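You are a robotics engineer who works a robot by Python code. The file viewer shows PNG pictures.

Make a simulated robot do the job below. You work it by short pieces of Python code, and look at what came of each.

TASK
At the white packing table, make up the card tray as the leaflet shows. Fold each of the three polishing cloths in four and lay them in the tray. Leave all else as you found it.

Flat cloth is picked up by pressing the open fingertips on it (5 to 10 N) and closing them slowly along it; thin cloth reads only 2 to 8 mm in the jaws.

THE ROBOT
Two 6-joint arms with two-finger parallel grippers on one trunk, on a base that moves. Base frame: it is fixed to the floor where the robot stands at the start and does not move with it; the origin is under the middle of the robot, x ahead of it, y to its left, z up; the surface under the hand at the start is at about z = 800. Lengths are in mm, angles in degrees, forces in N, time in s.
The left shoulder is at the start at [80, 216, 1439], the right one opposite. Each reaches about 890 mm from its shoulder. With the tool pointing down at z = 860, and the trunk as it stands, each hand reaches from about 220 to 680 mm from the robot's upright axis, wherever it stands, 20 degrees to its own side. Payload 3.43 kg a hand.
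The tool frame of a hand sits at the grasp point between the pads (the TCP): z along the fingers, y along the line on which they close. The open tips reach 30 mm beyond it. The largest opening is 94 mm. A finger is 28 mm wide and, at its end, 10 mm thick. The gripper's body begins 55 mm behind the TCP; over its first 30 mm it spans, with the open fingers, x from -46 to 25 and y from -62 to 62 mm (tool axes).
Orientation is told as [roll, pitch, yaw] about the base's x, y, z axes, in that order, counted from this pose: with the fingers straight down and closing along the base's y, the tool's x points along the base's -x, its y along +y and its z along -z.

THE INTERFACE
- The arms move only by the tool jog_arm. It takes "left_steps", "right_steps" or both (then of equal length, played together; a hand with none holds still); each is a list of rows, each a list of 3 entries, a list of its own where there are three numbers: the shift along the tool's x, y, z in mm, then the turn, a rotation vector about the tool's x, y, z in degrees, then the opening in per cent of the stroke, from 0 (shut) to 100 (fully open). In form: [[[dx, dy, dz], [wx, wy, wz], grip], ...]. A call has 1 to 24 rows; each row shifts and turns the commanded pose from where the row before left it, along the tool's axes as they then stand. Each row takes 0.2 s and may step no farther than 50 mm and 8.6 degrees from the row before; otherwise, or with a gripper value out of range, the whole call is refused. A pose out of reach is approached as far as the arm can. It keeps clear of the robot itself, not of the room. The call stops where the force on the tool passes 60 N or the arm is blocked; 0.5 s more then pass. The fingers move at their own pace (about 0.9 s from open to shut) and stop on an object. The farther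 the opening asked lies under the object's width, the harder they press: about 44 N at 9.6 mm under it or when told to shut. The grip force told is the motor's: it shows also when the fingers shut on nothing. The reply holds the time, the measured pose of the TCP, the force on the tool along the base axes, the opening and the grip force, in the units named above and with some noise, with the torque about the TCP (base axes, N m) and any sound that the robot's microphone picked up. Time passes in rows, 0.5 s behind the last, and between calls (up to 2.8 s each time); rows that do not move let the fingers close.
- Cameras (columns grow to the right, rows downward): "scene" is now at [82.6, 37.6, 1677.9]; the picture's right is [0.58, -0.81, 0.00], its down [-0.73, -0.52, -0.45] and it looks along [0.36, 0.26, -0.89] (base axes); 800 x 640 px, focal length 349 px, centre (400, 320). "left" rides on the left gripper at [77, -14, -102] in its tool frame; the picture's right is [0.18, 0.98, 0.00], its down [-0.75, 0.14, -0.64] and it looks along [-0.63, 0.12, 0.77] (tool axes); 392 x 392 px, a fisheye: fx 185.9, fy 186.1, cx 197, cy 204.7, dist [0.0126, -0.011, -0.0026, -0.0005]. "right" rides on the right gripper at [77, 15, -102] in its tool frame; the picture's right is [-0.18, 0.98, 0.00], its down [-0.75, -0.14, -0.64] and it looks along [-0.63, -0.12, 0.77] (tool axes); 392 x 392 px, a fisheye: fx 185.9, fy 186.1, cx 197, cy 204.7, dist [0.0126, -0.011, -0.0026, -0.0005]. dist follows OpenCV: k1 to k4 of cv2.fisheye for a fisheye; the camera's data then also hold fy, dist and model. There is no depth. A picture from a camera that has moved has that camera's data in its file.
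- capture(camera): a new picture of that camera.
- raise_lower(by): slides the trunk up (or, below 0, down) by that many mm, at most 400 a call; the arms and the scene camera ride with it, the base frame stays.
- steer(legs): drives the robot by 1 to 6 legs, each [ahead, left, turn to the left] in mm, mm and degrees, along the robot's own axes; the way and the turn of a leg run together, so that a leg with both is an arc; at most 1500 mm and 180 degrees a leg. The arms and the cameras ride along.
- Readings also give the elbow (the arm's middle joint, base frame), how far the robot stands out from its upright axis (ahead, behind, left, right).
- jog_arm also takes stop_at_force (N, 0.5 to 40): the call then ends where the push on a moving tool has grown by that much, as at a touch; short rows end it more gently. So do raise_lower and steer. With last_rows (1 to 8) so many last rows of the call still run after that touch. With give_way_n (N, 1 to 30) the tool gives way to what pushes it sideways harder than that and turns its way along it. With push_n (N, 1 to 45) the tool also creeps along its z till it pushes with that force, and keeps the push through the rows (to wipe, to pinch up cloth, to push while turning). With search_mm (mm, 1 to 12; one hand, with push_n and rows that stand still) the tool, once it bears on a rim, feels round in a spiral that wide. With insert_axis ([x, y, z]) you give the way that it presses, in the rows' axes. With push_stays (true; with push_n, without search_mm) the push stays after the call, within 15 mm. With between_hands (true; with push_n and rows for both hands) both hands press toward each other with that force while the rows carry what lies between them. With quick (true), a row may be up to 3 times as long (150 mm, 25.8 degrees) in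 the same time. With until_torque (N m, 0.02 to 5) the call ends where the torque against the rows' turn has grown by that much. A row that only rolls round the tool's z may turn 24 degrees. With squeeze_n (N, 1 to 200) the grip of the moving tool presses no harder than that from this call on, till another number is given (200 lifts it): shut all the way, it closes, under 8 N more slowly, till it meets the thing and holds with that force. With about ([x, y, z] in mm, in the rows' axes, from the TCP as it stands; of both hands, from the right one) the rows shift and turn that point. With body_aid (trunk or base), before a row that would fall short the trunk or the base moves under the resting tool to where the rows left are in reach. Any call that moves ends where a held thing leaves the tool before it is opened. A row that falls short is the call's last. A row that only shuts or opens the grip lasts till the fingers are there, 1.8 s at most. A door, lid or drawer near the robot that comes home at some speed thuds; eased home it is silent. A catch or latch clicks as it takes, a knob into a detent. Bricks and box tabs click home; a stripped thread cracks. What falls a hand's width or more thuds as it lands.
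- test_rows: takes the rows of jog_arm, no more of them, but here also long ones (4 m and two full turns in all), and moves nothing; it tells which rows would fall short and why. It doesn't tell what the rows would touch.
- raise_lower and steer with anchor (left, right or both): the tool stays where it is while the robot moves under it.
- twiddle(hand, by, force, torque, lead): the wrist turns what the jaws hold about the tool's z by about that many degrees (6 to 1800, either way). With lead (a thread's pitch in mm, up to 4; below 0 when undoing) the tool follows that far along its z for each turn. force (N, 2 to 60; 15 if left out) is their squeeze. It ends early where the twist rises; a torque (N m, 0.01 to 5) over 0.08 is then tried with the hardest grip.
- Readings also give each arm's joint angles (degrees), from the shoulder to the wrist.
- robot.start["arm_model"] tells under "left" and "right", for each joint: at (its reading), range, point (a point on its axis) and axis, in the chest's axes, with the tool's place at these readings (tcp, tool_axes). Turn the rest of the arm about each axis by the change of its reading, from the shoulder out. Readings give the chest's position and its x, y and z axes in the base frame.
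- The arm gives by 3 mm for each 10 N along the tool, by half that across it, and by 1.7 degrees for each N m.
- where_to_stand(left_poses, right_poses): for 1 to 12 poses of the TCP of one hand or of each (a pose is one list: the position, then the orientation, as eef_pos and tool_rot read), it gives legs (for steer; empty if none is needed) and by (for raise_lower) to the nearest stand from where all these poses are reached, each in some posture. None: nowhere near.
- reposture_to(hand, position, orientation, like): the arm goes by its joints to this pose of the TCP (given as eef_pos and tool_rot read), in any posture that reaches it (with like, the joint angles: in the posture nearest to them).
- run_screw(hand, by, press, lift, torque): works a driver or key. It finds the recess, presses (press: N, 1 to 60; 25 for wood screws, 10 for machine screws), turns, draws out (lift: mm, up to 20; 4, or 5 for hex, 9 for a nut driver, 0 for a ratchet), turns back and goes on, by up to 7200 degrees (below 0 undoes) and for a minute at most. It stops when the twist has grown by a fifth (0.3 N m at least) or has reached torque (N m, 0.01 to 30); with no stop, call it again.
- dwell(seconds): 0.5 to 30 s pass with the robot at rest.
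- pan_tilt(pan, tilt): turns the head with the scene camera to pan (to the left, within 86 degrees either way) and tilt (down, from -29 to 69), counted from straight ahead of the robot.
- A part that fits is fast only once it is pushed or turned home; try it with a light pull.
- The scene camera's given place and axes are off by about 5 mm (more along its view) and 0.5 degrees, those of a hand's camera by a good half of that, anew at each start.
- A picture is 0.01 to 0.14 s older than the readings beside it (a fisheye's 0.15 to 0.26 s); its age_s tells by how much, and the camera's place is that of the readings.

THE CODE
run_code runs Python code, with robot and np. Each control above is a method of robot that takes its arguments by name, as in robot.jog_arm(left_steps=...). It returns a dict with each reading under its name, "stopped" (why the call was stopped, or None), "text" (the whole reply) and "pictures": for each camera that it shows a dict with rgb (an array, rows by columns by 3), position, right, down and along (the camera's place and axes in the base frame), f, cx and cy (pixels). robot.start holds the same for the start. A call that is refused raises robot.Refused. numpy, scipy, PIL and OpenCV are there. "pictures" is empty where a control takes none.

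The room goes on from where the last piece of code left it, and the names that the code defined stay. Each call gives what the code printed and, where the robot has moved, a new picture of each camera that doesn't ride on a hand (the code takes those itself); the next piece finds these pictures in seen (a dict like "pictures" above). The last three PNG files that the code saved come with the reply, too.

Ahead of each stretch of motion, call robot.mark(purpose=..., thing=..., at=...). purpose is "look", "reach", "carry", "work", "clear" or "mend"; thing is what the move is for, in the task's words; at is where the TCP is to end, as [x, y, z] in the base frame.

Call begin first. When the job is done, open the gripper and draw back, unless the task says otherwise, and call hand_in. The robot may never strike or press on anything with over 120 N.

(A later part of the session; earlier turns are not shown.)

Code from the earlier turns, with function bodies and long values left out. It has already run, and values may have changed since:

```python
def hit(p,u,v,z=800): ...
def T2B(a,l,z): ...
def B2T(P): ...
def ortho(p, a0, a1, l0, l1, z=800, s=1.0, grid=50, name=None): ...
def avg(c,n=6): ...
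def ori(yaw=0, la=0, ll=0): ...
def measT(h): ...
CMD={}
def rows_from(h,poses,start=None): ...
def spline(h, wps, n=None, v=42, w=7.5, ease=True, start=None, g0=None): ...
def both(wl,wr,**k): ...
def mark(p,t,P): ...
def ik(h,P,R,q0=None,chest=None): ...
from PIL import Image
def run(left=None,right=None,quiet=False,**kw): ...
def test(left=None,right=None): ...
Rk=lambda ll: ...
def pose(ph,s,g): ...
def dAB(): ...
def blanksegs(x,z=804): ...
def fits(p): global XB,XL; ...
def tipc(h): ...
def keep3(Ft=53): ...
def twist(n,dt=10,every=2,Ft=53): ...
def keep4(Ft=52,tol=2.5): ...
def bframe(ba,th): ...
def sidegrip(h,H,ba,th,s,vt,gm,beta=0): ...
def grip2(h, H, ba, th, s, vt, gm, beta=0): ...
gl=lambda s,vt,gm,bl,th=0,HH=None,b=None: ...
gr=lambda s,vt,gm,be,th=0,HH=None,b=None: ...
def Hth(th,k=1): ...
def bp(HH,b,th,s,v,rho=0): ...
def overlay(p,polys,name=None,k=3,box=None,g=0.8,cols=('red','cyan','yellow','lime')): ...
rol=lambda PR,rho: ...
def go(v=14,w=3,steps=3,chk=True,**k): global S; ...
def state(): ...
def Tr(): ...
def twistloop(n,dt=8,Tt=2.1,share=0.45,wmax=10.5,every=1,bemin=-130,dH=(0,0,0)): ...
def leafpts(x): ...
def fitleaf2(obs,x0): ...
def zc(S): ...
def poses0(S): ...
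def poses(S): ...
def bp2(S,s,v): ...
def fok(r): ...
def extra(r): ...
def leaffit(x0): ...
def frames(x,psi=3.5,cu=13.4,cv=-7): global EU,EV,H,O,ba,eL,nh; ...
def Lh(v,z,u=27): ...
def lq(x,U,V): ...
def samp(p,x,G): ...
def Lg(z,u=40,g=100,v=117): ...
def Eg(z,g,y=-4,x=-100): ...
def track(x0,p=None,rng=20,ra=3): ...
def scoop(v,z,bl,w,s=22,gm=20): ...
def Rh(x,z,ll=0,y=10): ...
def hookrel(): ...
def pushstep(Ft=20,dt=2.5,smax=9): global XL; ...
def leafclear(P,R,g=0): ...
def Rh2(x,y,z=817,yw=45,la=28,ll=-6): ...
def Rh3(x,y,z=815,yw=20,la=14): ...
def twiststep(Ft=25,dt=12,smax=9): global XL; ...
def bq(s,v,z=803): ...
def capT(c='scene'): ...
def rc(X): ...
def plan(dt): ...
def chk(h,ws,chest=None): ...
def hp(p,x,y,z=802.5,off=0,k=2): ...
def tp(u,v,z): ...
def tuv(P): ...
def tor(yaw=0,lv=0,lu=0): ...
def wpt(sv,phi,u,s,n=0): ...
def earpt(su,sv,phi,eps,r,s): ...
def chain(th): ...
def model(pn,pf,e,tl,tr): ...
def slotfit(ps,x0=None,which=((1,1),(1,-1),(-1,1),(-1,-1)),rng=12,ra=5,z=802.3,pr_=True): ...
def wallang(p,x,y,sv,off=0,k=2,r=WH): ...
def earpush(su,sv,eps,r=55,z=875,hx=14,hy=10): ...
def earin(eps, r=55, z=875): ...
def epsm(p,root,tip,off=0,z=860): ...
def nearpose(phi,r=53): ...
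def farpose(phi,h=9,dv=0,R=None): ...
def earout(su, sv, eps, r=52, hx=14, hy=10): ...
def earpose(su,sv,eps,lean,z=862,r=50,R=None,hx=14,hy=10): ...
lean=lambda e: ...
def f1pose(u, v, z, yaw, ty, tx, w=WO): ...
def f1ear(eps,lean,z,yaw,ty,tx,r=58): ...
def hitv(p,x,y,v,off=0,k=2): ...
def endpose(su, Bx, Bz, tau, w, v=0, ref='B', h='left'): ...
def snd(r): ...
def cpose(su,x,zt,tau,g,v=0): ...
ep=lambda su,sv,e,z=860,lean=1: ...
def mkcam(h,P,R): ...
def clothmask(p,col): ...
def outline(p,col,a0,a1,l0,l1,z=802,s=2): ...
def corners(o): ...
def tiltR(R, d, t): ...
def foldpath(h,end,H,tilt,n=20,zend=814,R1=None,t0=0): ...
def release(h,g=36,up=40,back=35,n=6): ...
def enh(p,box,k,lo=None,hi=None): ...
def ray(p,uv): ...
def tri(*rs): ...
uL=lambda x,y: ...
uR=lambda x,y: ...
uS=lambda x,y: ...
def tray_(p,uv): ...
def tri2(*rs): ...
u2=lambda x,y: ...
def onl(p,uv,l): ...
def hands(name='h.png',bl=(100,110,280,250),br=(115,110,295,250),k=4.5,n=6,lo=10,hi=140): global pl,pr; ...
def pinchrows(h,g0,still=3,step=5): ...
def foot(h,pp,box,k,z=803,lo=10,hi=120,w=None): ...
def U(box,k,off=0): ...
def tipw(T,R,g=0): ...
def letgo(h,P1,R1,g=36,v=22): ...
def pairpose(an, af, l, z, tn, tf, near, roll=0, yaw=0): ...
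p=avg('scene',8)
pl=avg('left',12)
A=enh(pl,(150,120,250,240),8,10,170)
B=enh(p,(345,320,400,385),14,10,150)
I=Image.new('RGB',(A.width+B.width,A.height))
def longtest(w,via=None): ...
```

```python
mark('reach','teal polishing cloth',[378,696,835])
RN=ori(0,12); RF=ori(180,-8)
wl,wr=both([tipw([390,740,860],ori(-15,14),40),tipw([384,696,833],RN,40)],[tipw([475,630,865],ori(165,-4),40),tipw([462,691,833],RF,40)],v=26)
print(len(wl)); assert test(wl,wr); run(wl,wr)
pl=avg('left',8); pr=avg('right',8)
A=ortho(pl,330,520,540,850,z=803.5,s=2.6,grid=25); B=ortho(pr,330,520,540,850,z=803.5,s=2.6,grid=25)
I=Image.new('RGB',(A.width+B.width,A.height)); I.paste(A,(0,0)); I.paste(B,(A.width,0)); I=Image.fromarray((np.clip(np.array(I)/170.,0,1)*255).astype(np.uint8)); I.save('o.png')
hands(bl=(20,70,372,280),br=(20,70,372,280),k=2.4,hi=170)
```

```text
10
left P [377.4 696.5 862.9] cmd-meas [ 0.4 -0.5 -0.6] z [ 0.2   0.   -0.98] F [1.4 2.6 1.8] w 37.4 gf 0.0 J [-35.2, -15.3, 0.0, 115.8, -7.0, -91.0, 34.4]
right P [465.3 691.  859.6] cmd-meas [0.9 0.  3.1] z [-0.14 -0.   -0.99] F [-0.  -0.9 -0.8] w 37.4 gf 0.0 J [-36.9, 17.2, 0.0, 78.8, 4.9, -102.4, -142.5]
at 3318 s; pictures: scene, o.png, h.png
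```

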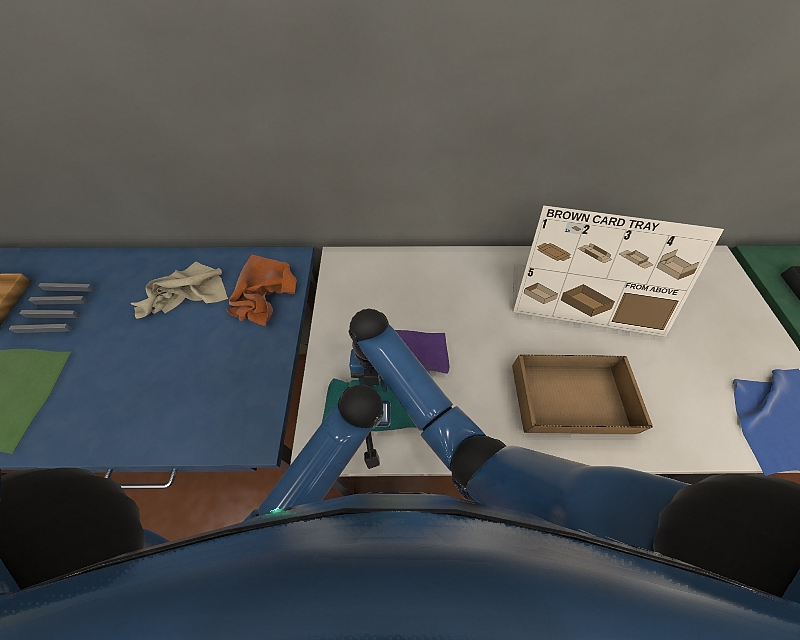

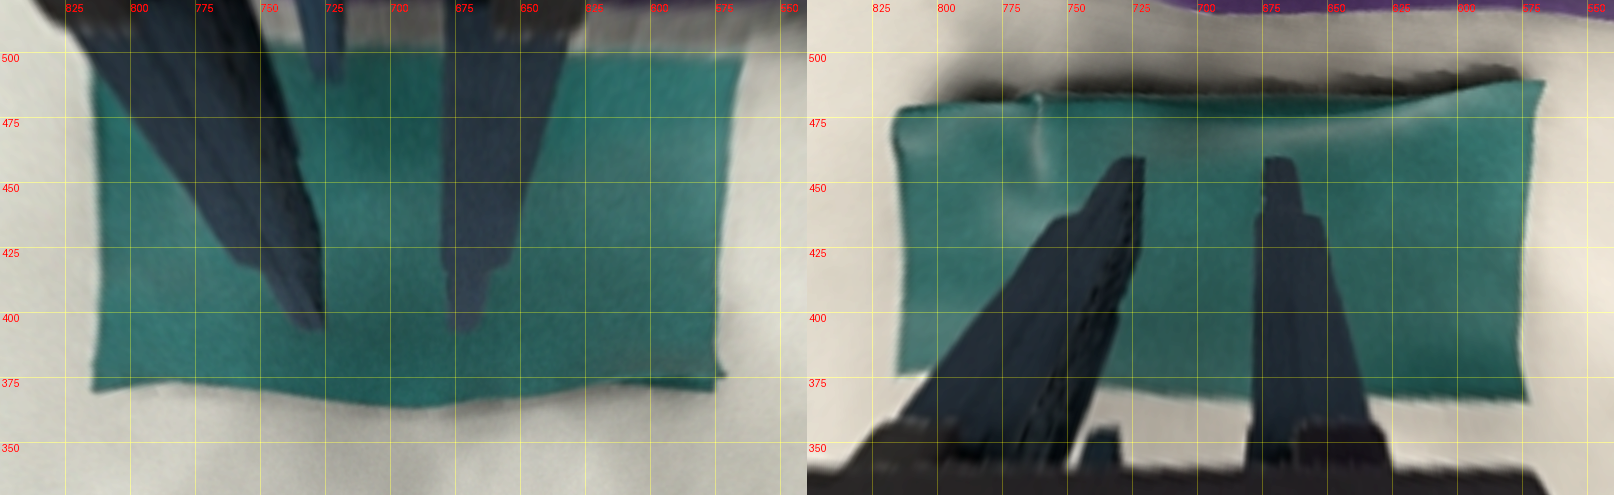

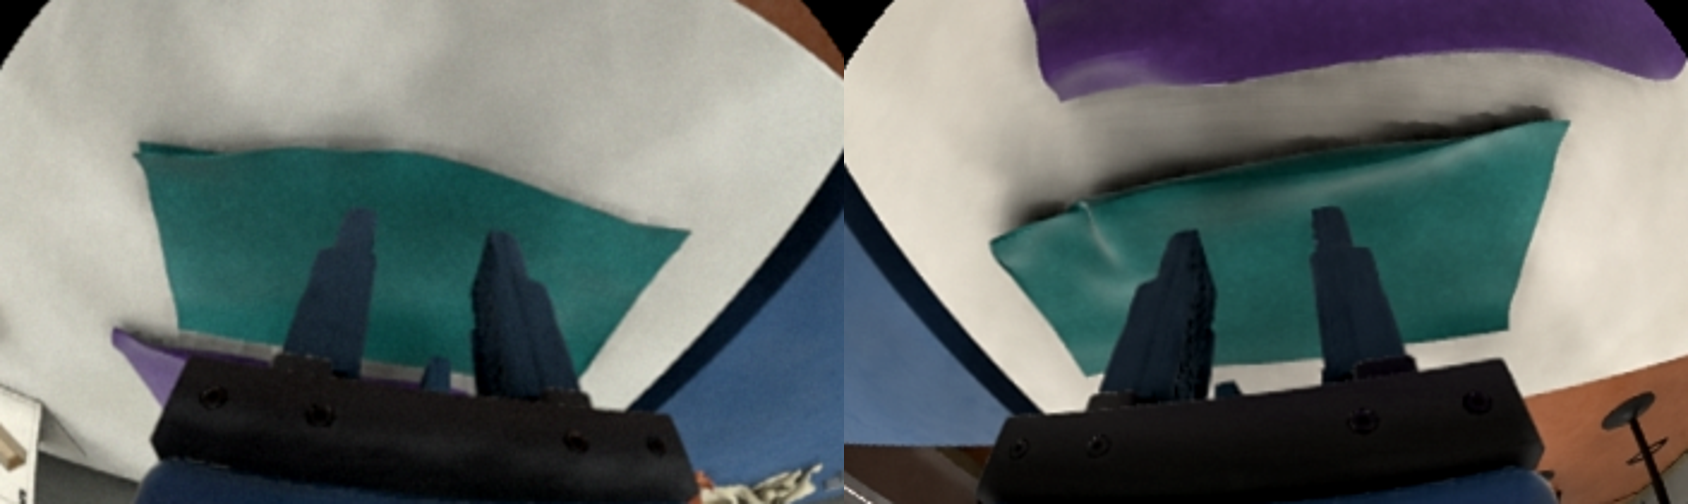

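```python
mark('work','teal polishing cloth (pinch the middle of the strip)',[379,694,836])
wl,wr=both([tipw([386,693.5,808],RN,40)],[tipw([462,693,809.5],RF,40)],v=9)
assert test(wl,wr); run(wl,wr)
r=run(pinchrows('left',40,4,4),pinchrows('right',40,4,4),push_n=8)
hands(bl=(20,70,372,280),br=(20,70,372,280),k=2.4,hi=150)
```

```text
left P [379.7 694.5 837.8] cmd-meas [ 0.  -1.  -0.5] z [ 0.2   0.   -0.98] F [1.2 0.1 1.6] w 37.4 gf 0.0 J [-35.3, -14.9, 0.0, 111.0, -7.0, -86.6, 34.9]
right P [465.3 693.1 836.6] cmd-meas [ 0.8 -0.1  2.6] z [-0.14 -0.   -0.99] F [-0.  -1.2 -0.1] w 37.4 gf 0.1 J [-37.1, 17.7, 0.0, 74.0, 4.8, -98.1, -142.6]
left P [381.2 693.3 834.3] cmd-meas [ 0.2 -0.3 -2.4] z [ 0.2   0.   -0.98] F [0.4 2.1 8.3] w 2.8 gf 12.1 J [-35.2, -14.6, 0.0, 110.0, -6.9, -85.9, 35.0]
right P [464.6 693.6 833.4] cmd-meas [-0.2  0.1 -2.3] z [-0.13  0.   -0.99] F [ 0.1 -1.   7.8] w 2.1 gf 12.5 J [-37.2, 17.6, 0.0, 73.4, 4.8, -97.2, -142.6]
at 3342 s; pictures: scene, h.png
```

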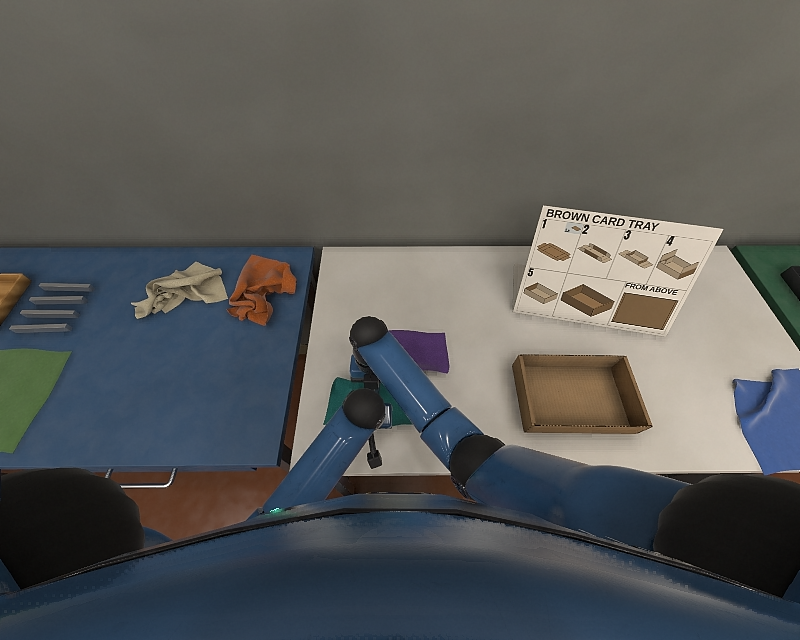

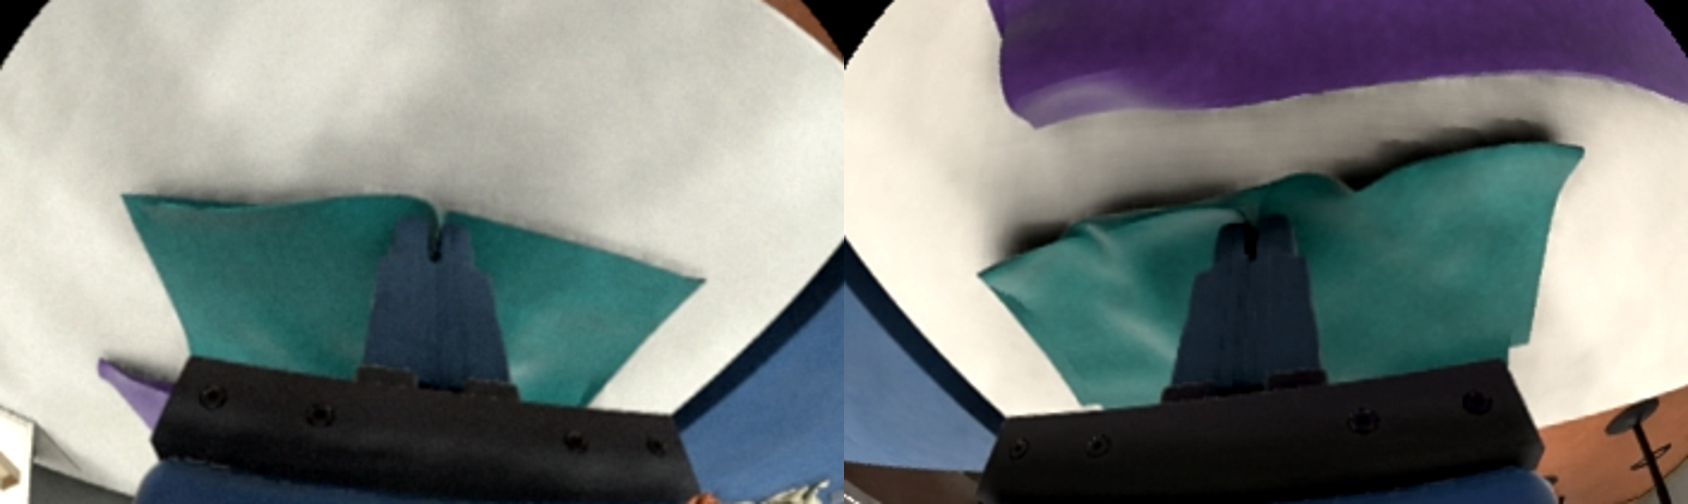

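```python
mark('work','teal polishing cloth (fold in four)',[400,660,905])
def tips(h): P,R=CMD[h]; return P+30*R[:,2]
TL,TR=tips('left'),tips('right'); print(TL,TR)
wl,wr=both([tipw([TL[0]+2,693,830],RN),tipw([TL[0]+8,690,880],RN)],[tipw([TR[0]+3,693,831],RF),tipw([TR[0]+9,690,881],RF)],v=14)
assert test(wl,wr); run(wl,wr)
hands(bl=(60,70,332,280),br=(60,70,332,280),k=3,hi=150)
```

```text
[387.52494973 693.05408296 802.50918105] [460.36655937 693.77623749 801.34832077]
left P [389.4 690.9 909.7] cmd-meas [-0.1 -0.9 -0.4] z [ 0.2  -0.   -0.98] F [1.9 0.9 0.2] w 2.8 gf 12.1 J [-34.5, -12.3, 0.0, 121.8, -6.6, -99.6, 32.8]
right P [473.8 689.5 908.3] cmd-meas [-0.3  0.5  2.4] z [-0.15 -0.   -0.99] F [ 0.1 -0.8 -2. ] w 2.1 gf 12.0 J [-36.0, 18.9, 0.0, 85.0, 5.3, -110.8, -142.5]
at 3344 s; pictures: scene, h.png
```

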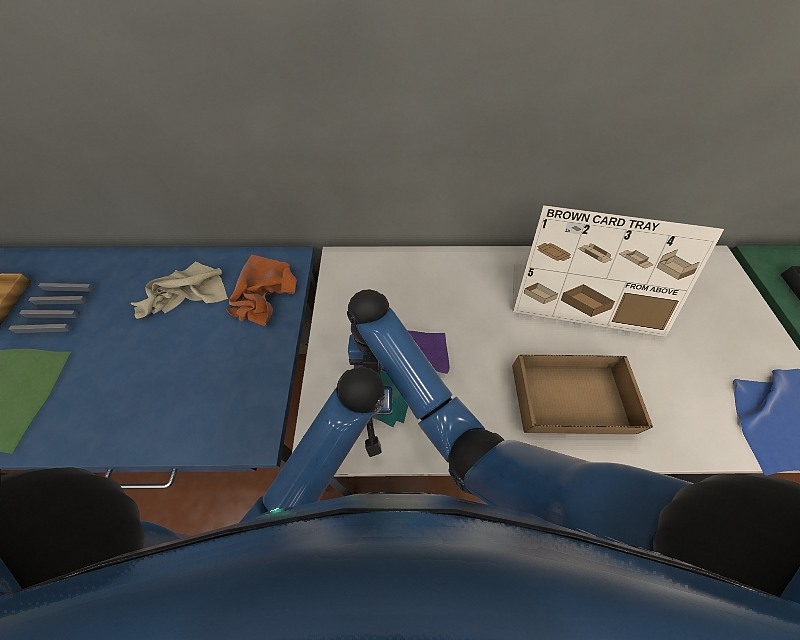

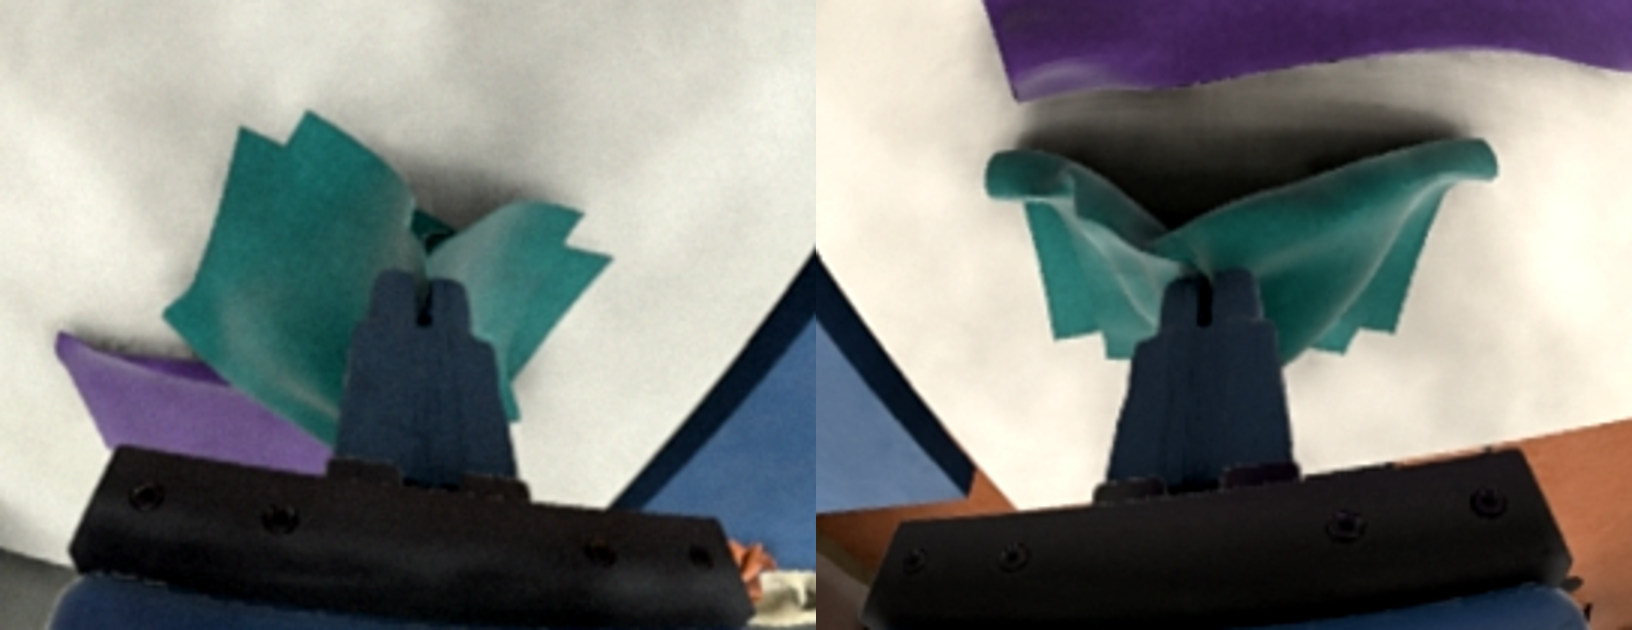

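```python
pl=avg('left',14); pr=avg('right',14); p=avg('scene',10)
enh(pl,(105,95,275,235),8,5,125).save('h.png'); enh(pr,(105,100,295,205),8,5,125).save('o.png'); enh(p,(330,365,430,440),12,5,150).save('s.png')
ul=U((60,70),3); ur=U((60,70),3,816)
for q in((240,127),(307,110),(585,212),(612,257),(163,315)): print(q,B2T(hit(pl,*ul(*q),803)).round())
for q in((1053,340),(1105,358),(1395,333),(1343,353),(988,175),(1497,160)): print(q,B2T(hit(pr,*ur(*q),803)).round())
print(tri2(tray_(pl,ul(163,315)),tray_(pr,ur(1497,165))))
```

```text
(240, 127) [384. 621. 803.]
(307, 110) [374. 646. 803.]
(585, 212) [394. 758. 803.]
(612, 257) [412. 778. 803.]
(163, 315) [489. 578. 803.]
(1053, 340) [414. 782. 803.]
(1105, 358) [397. 761. 803.]
(1395, 333) [385. 623. 803.]
(1343, 353) [376. 649. 803.]
(988, 175) [501. 776. 803.]
(1497, 160) [470. 580. 803.]
(array([474.8, 586. , 816.7]), [0.8, 0.8])
at 3344 s; pictures: h.png, o.png, s.png
```

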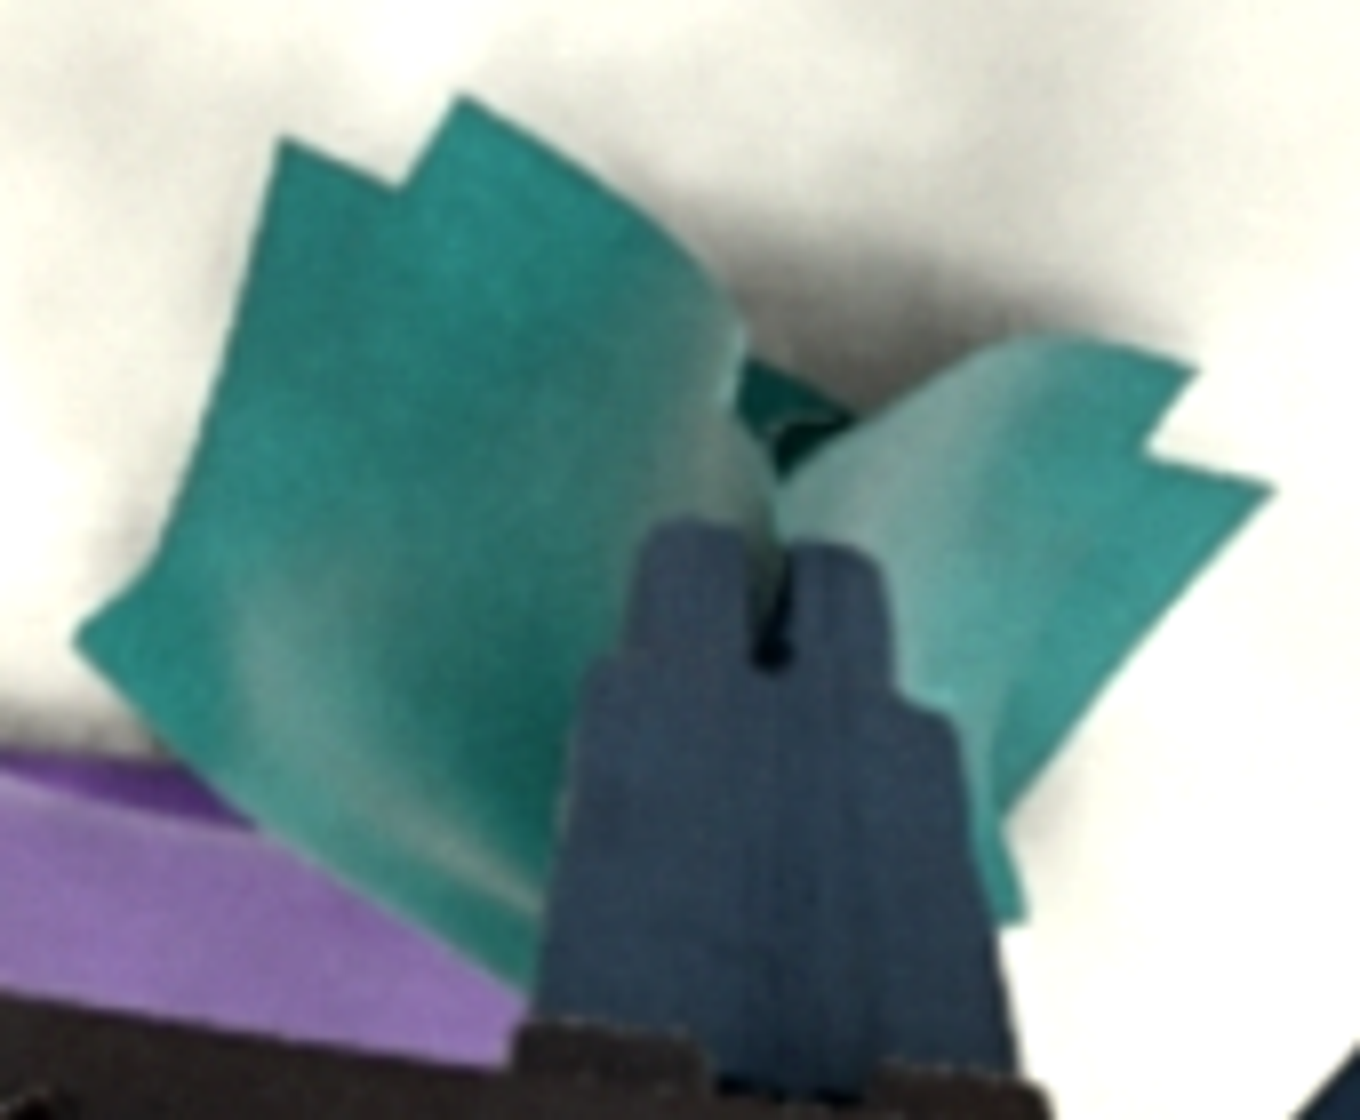

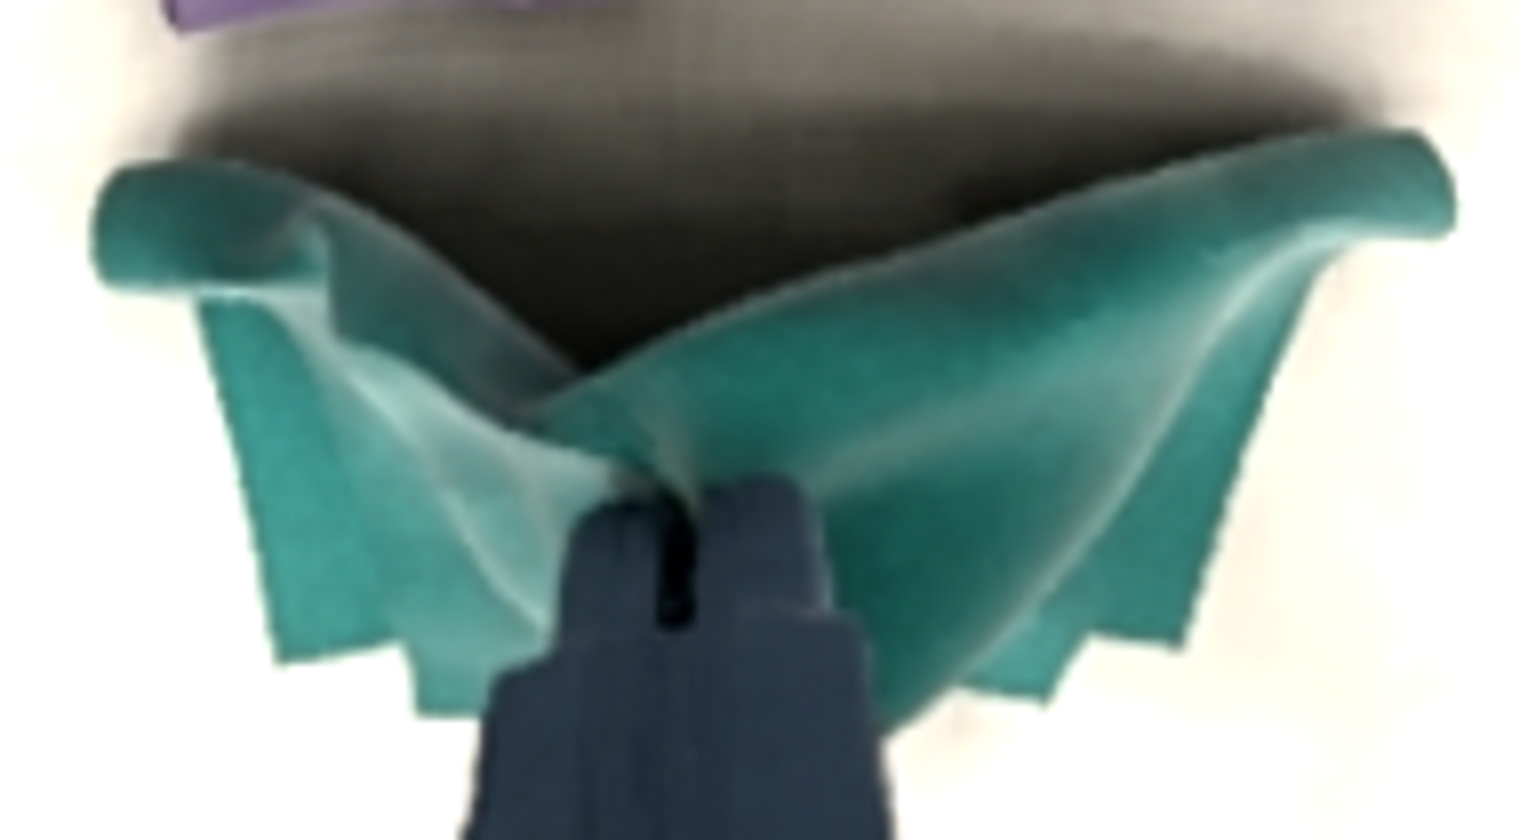

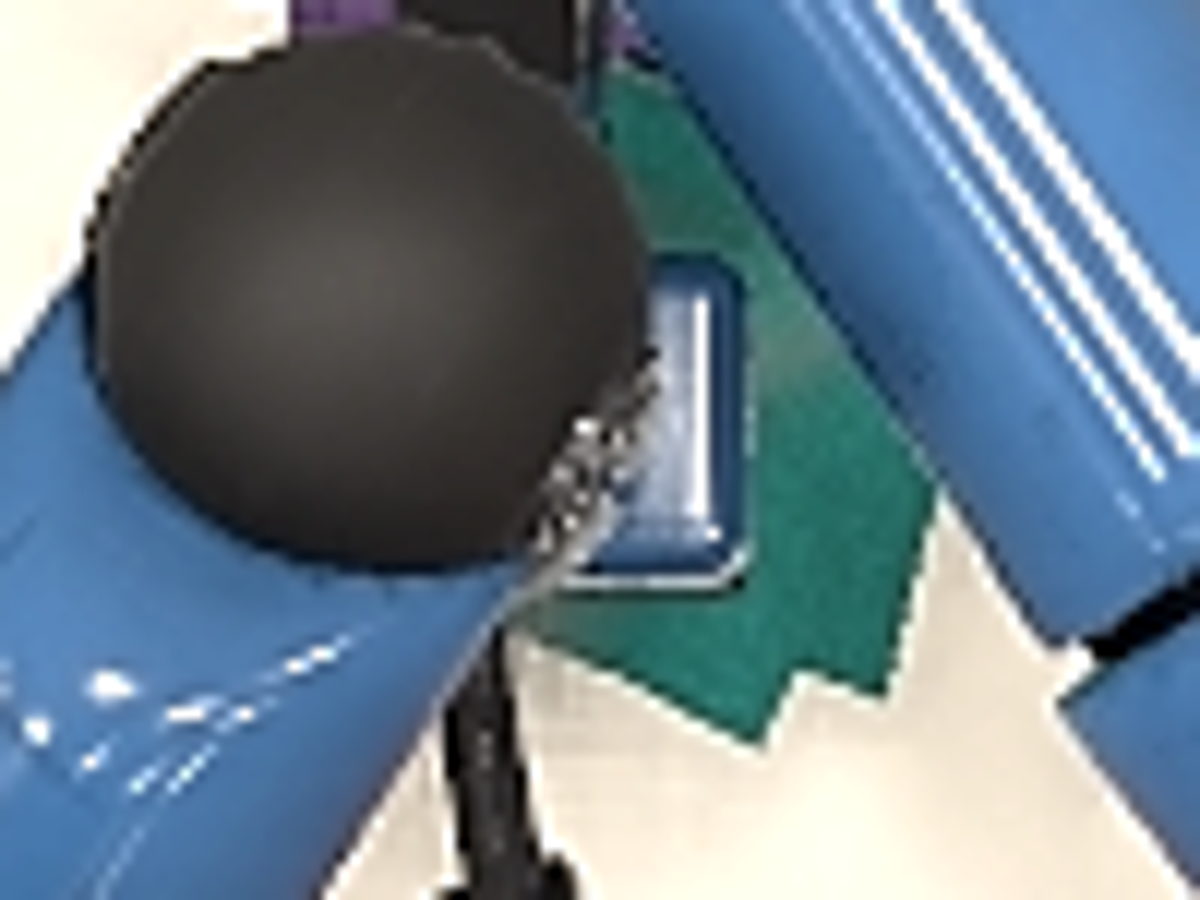

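```python
def shifted(pp,h,Pold):
    q=dict(pp); q['position']=np.array(pp['position'])+(T2B(*Pold)-T2B(*measT(h)[0])); return q
ql=shifted(pl,'left',[381.2,693.3,834.3]); qr=shifted(pr,'right',[464.6,693.6,833.4])
ul=U((20,70),2.4); ur=U((20,70),2.4,844)
for q in((122,195),(707,278),(190,352),(585,405),(430,203),(447,210)): print(q,B2T(hit(ql,*ul(*q),803)).round())
for q in((977,274),(1586,150),(1530,343),(1508,348),(1508,360),(1085,405),(1100,408)): print(q,B2T(hit(qr,*ur(*q),803)).round())
print(r['text'][:1500])
```

```text
(122, 195) [380. 579. 803.]
(707, 278) [374. 807. 803.]
(190, 352) [482. 584. 803.]
(585, 405) [481. 802. 803.]
(430, 203) [369. 692. 803.]
(447, 210) [370. 698. 803.]
(977, 274) [479. 809. 803.]
(1586, 150) [489. 580. 803.]
(1530, 343) [384. 578. 803.]
(1508, 348) [383. 591. 803.]
(1508, 360) [372. 588. 803.]
(1085, 405) [382. 809. 803.]
(1100, 408) [378. 802. 803.]
time_s: 3342.2
left_eef_pos: [-103.2, 784.4, 834.3]
left_tool_rot: [0.2, -11.8, 36.2]
left_ft_force: [-0.9, 1.9, 8.3]
left_mean force: [-0.31, 1.3, 7.94]
left_wrist_torque: [-0.25, -0.16, -0.03]
left_grip_width: 2.8
left_finger_force: 12.1
left_joint angles: [-35.2, -14.6, 0.0, 110.0, -6.9, -85.9, 35.0]
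left_elbow: [-456.0, 754.0, 1042.0]
right_eef_pos: [-36.2, 834.0, 833.4]
right_tool_rot: [-0.1, -7.7, -143.7]
right_ft_force: [0.7, -0.7, 7.8]
right_mean force: [1.19, -0.76, 7.88]
right_wrist_torque: [0.12, 0.05, 0.05]
right_grip_width: 2.1
right_finger_force: 12.5
right_joint angles: [-37.2, 17.6, 0.0, 73.4, 4.8, -97.2, -142.6]
right_elbow: [-104.0, 546.0, 1067.0]
left joints allow a turn about the tool's z of: [170.0, -130.0]
right joints allow a turn about the tool's z of: [310.0, -30.0]
trunk travel left (down, up): [-733.0, 107.0]
robot x, y, heading: [-335.3, 533.2, 35.9]
stands out: [540.0, 380.0, 360.0, 340.0]
chest position: [-338.3, 532.5, 1401.5]
chest axes: [[0.8065, 0.5912, 0.001], [-0.5912, 0.8065, 0.0002], [-0.0007, -0.0007, 1.0]]
head pan, tilt: [0.1, 58.0]
stops so far: 3, the hardest at 98 N
at 3344 s; pictures: none, as the robot has not moved
```

```python
mark('mend','teal polishing cloth (under layer missed the pinch)',[380,691,905])
P,R=CMD['left']
wl=[(P+[0,0,-4],R,20),(P+[0,0,-8],R,50),(P+[-3,0,-8],R,75),(P+[-7,0,-5],R,75),(P+[-9,0,-3],R,75)]
run(wl)
pl=avg('left',10); pr=avg('right',10)
enh(pl,(95,85,295,245),7,5,125).save('h.png'); enh(pr,(105,100,295,215),7,5,125).save('o.png')
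```

```text
left P [380.2 691.8 906.1] cmd-meas [ 0.1 -1.8  0.2] z [ 0.2  -0.   -0.98] F [1.8 2.  1.4] w 70.7 gf 0.1 J [-35.5, -13.7, 0.0, 122.3, -6.8, -98.8, 33.9]
at 3346 s; pictures: scene, h.png, o.png
```

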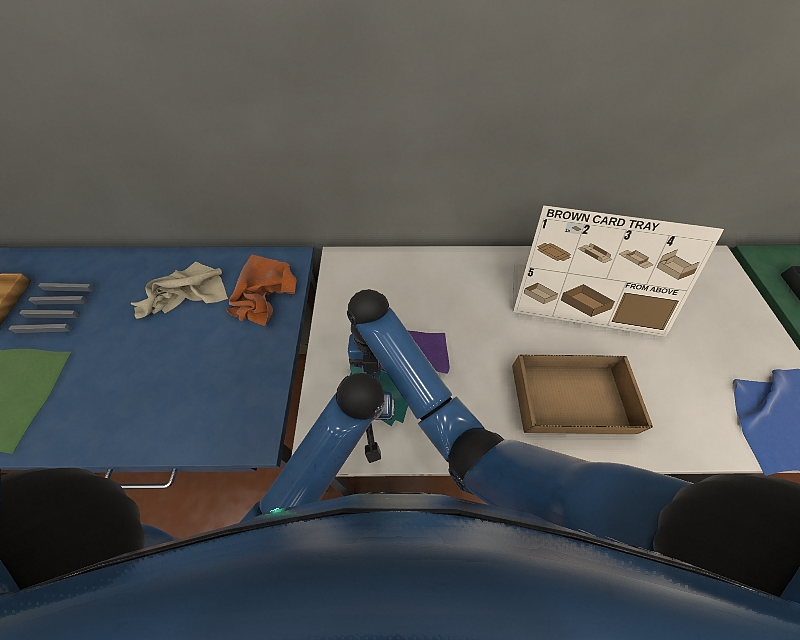

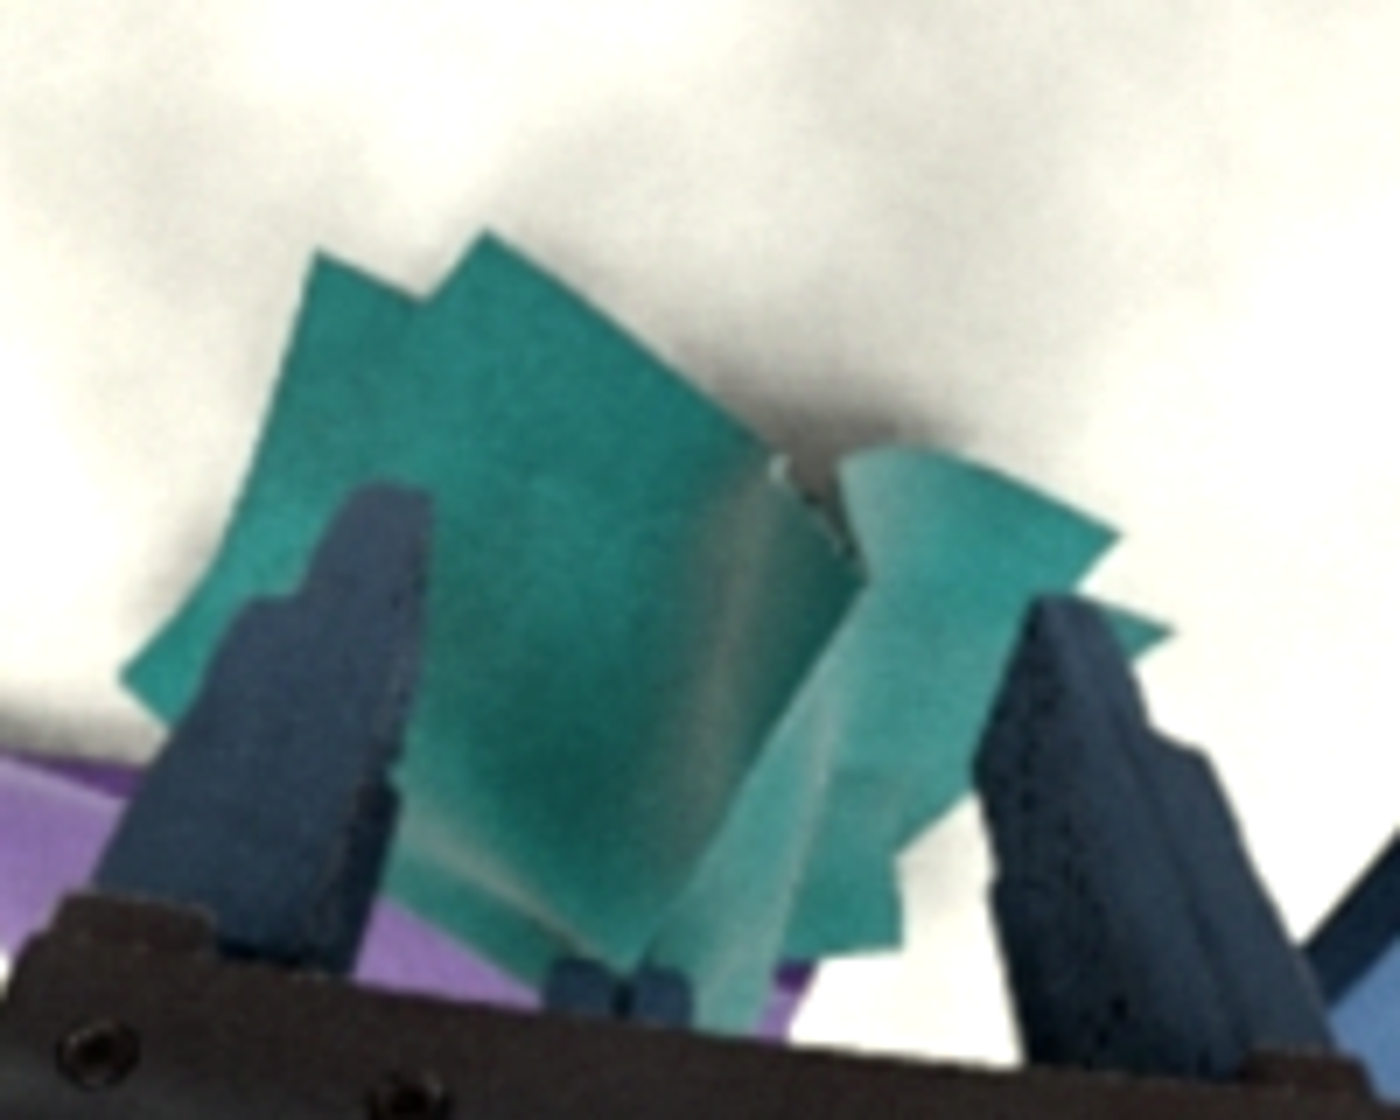

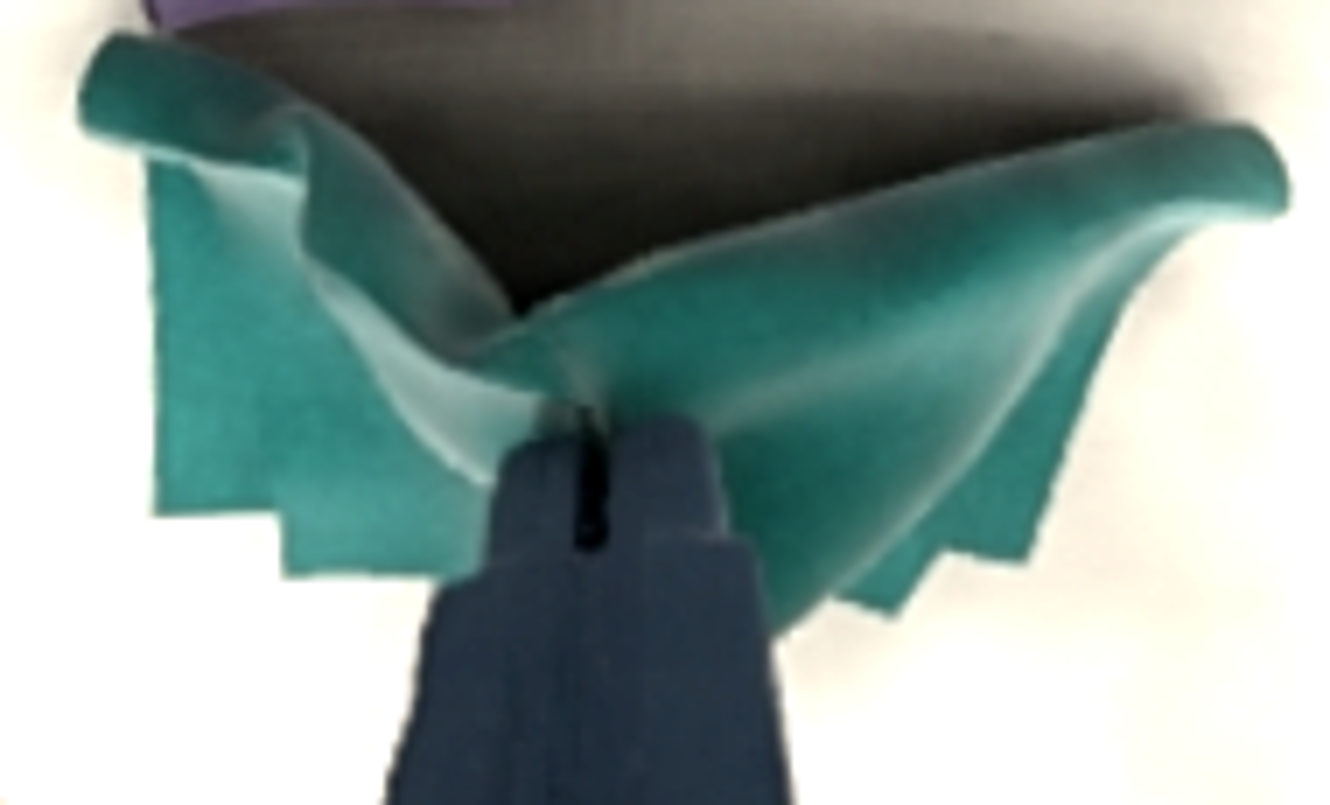

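```python
ul=U((95,85),7); ur=U((105,100),7)
for n,a,b in(('botR',(319,251),(1027,562)),('topR',(486,229),(895,617)),('topL',(1120,535),(283,577)),('botL',(1175,630),(154,517)),('tubeR',(120,680),(1292,200)),('tubeL',(903,948),(80,110))):
    print(n,tri2(tray_(pl,ul(*a)),tray_(pr,ur(*b))),B2T(hit(pl,*ul(*a),803)).round())
for n,a in(('apex',(866,583)),('neckR',(780,460)),('neckL',(840,460)),('footL',(905,447))):
    print(n,[B2T(hit(pl,*ul(*a),z)).round() for z in(803,820,840,855)])
p=avg('scene',10); enh(p,(330,365,430,440),12,5,150).save('s.png')
```

```text
botR (array([384.7, 624. , 800.6]), [0.5, 0.5]) [384. 624. 803.]
topR (array([376.4, 652. , 802.6]), [1.0, 1.0]) [376. 651. 803.]
topL (array([413.7, 771.1, 802. ]), [1.4, 1.4]) [413. 769. 803.]
botL (array([433.9, 791.8, 800.9]), [1.2, 1.2]) [432. 789. 803.]
tubeR (array([472.6, 584.7, 820.2]), [0.5, 0.5]) [492. 575. 803.]
tubeL (array([521.7, 759.1, 823.8]), [0.9, 0.9]) [551. 768. 803.]
apex [array([435., 726., 803.]), array([422., 722., 820.]), array([405., 717., 840.]), array([393., 713., 855.])]
neckR [array([411., 705., 803.]), array([400., 702., 820.]), array([386., 700., 840.]), array([376., 698., 855.])]
neckL [array([409., 715., 803.]), array([398., 712., 820.]), array([384., 708., 840.]), array([374., 705., 855.])]
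footL [array([404., 725., 803.]), array([393., 721., 820.]), array([380., 716., 840.]), array([371., 712., 855.])]
at 3346 s; pictures: s.png
```

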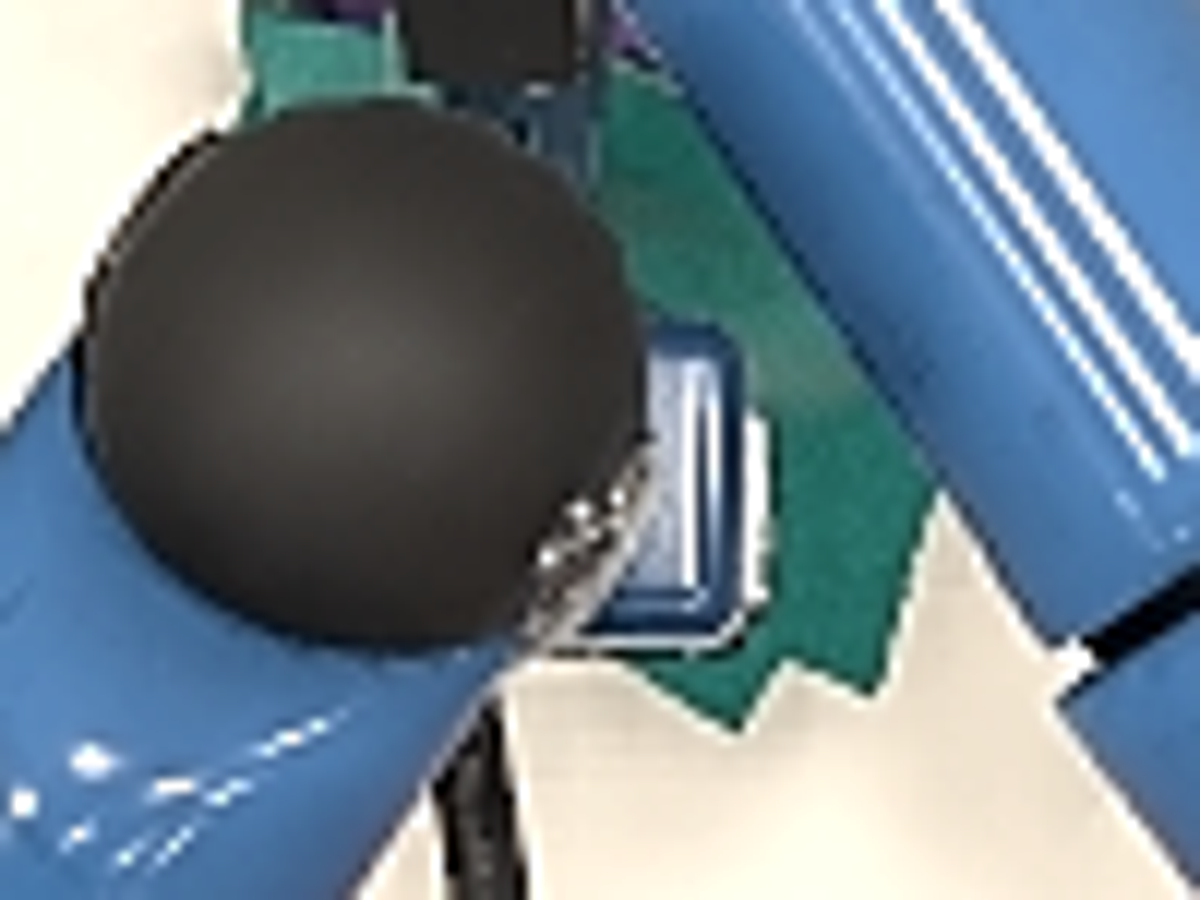

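```python
mark('mend','teal polishing cloth (set it down to rehang it)',[440,640,842])
T=tips('right')
wr=spline('right',[tipw([T[0]-16,T[1]-30,872],RF),tipw([T[0]-30,T[1]-50,845],RF),tipw([T[0]-32,T[1]-52,815],RF)],v=11)
wl=spline('left',[tipw([375,730,900],ori(0,14),40),tipw([385,790,905],ori(0,14),40)],n=len(wr))
print(len(wr)); assert test(wl,wr); run(wl,wr)
pl=avg('left',6); pr=avg('right',6); p=avg('scene',6)
hands(bl=(20,50,372,280),br=(20,50,372,280),k=2.4,hi=170); enh(p,(310,310,480,450),7,5,170).save('s.png')
```

```text
11
left P [378.  791.6 933.6] cmd-meas [-0.2 -1.6  0.5] z [ 0.24 -0.   -0.97] F [0.3 1.4 1.7] w 37.4 gf 0.1 J [-14.5, -21.3, 0.0, 132.9, -3.3, -98.1, 13.5]
right P [441.9 637.  842.5] cmd-meas [-0.3  1.   2.2] z [-0.15 -0.   -0.99] F [-0.1 -1.8 -0.9] w 2.1 gf 12.6 J [-32.7, 9.2, 0.0, 86.7, 4.7, -103.1, -146.6]
at 3348 s; pictures: scene, h.png, s.png
```

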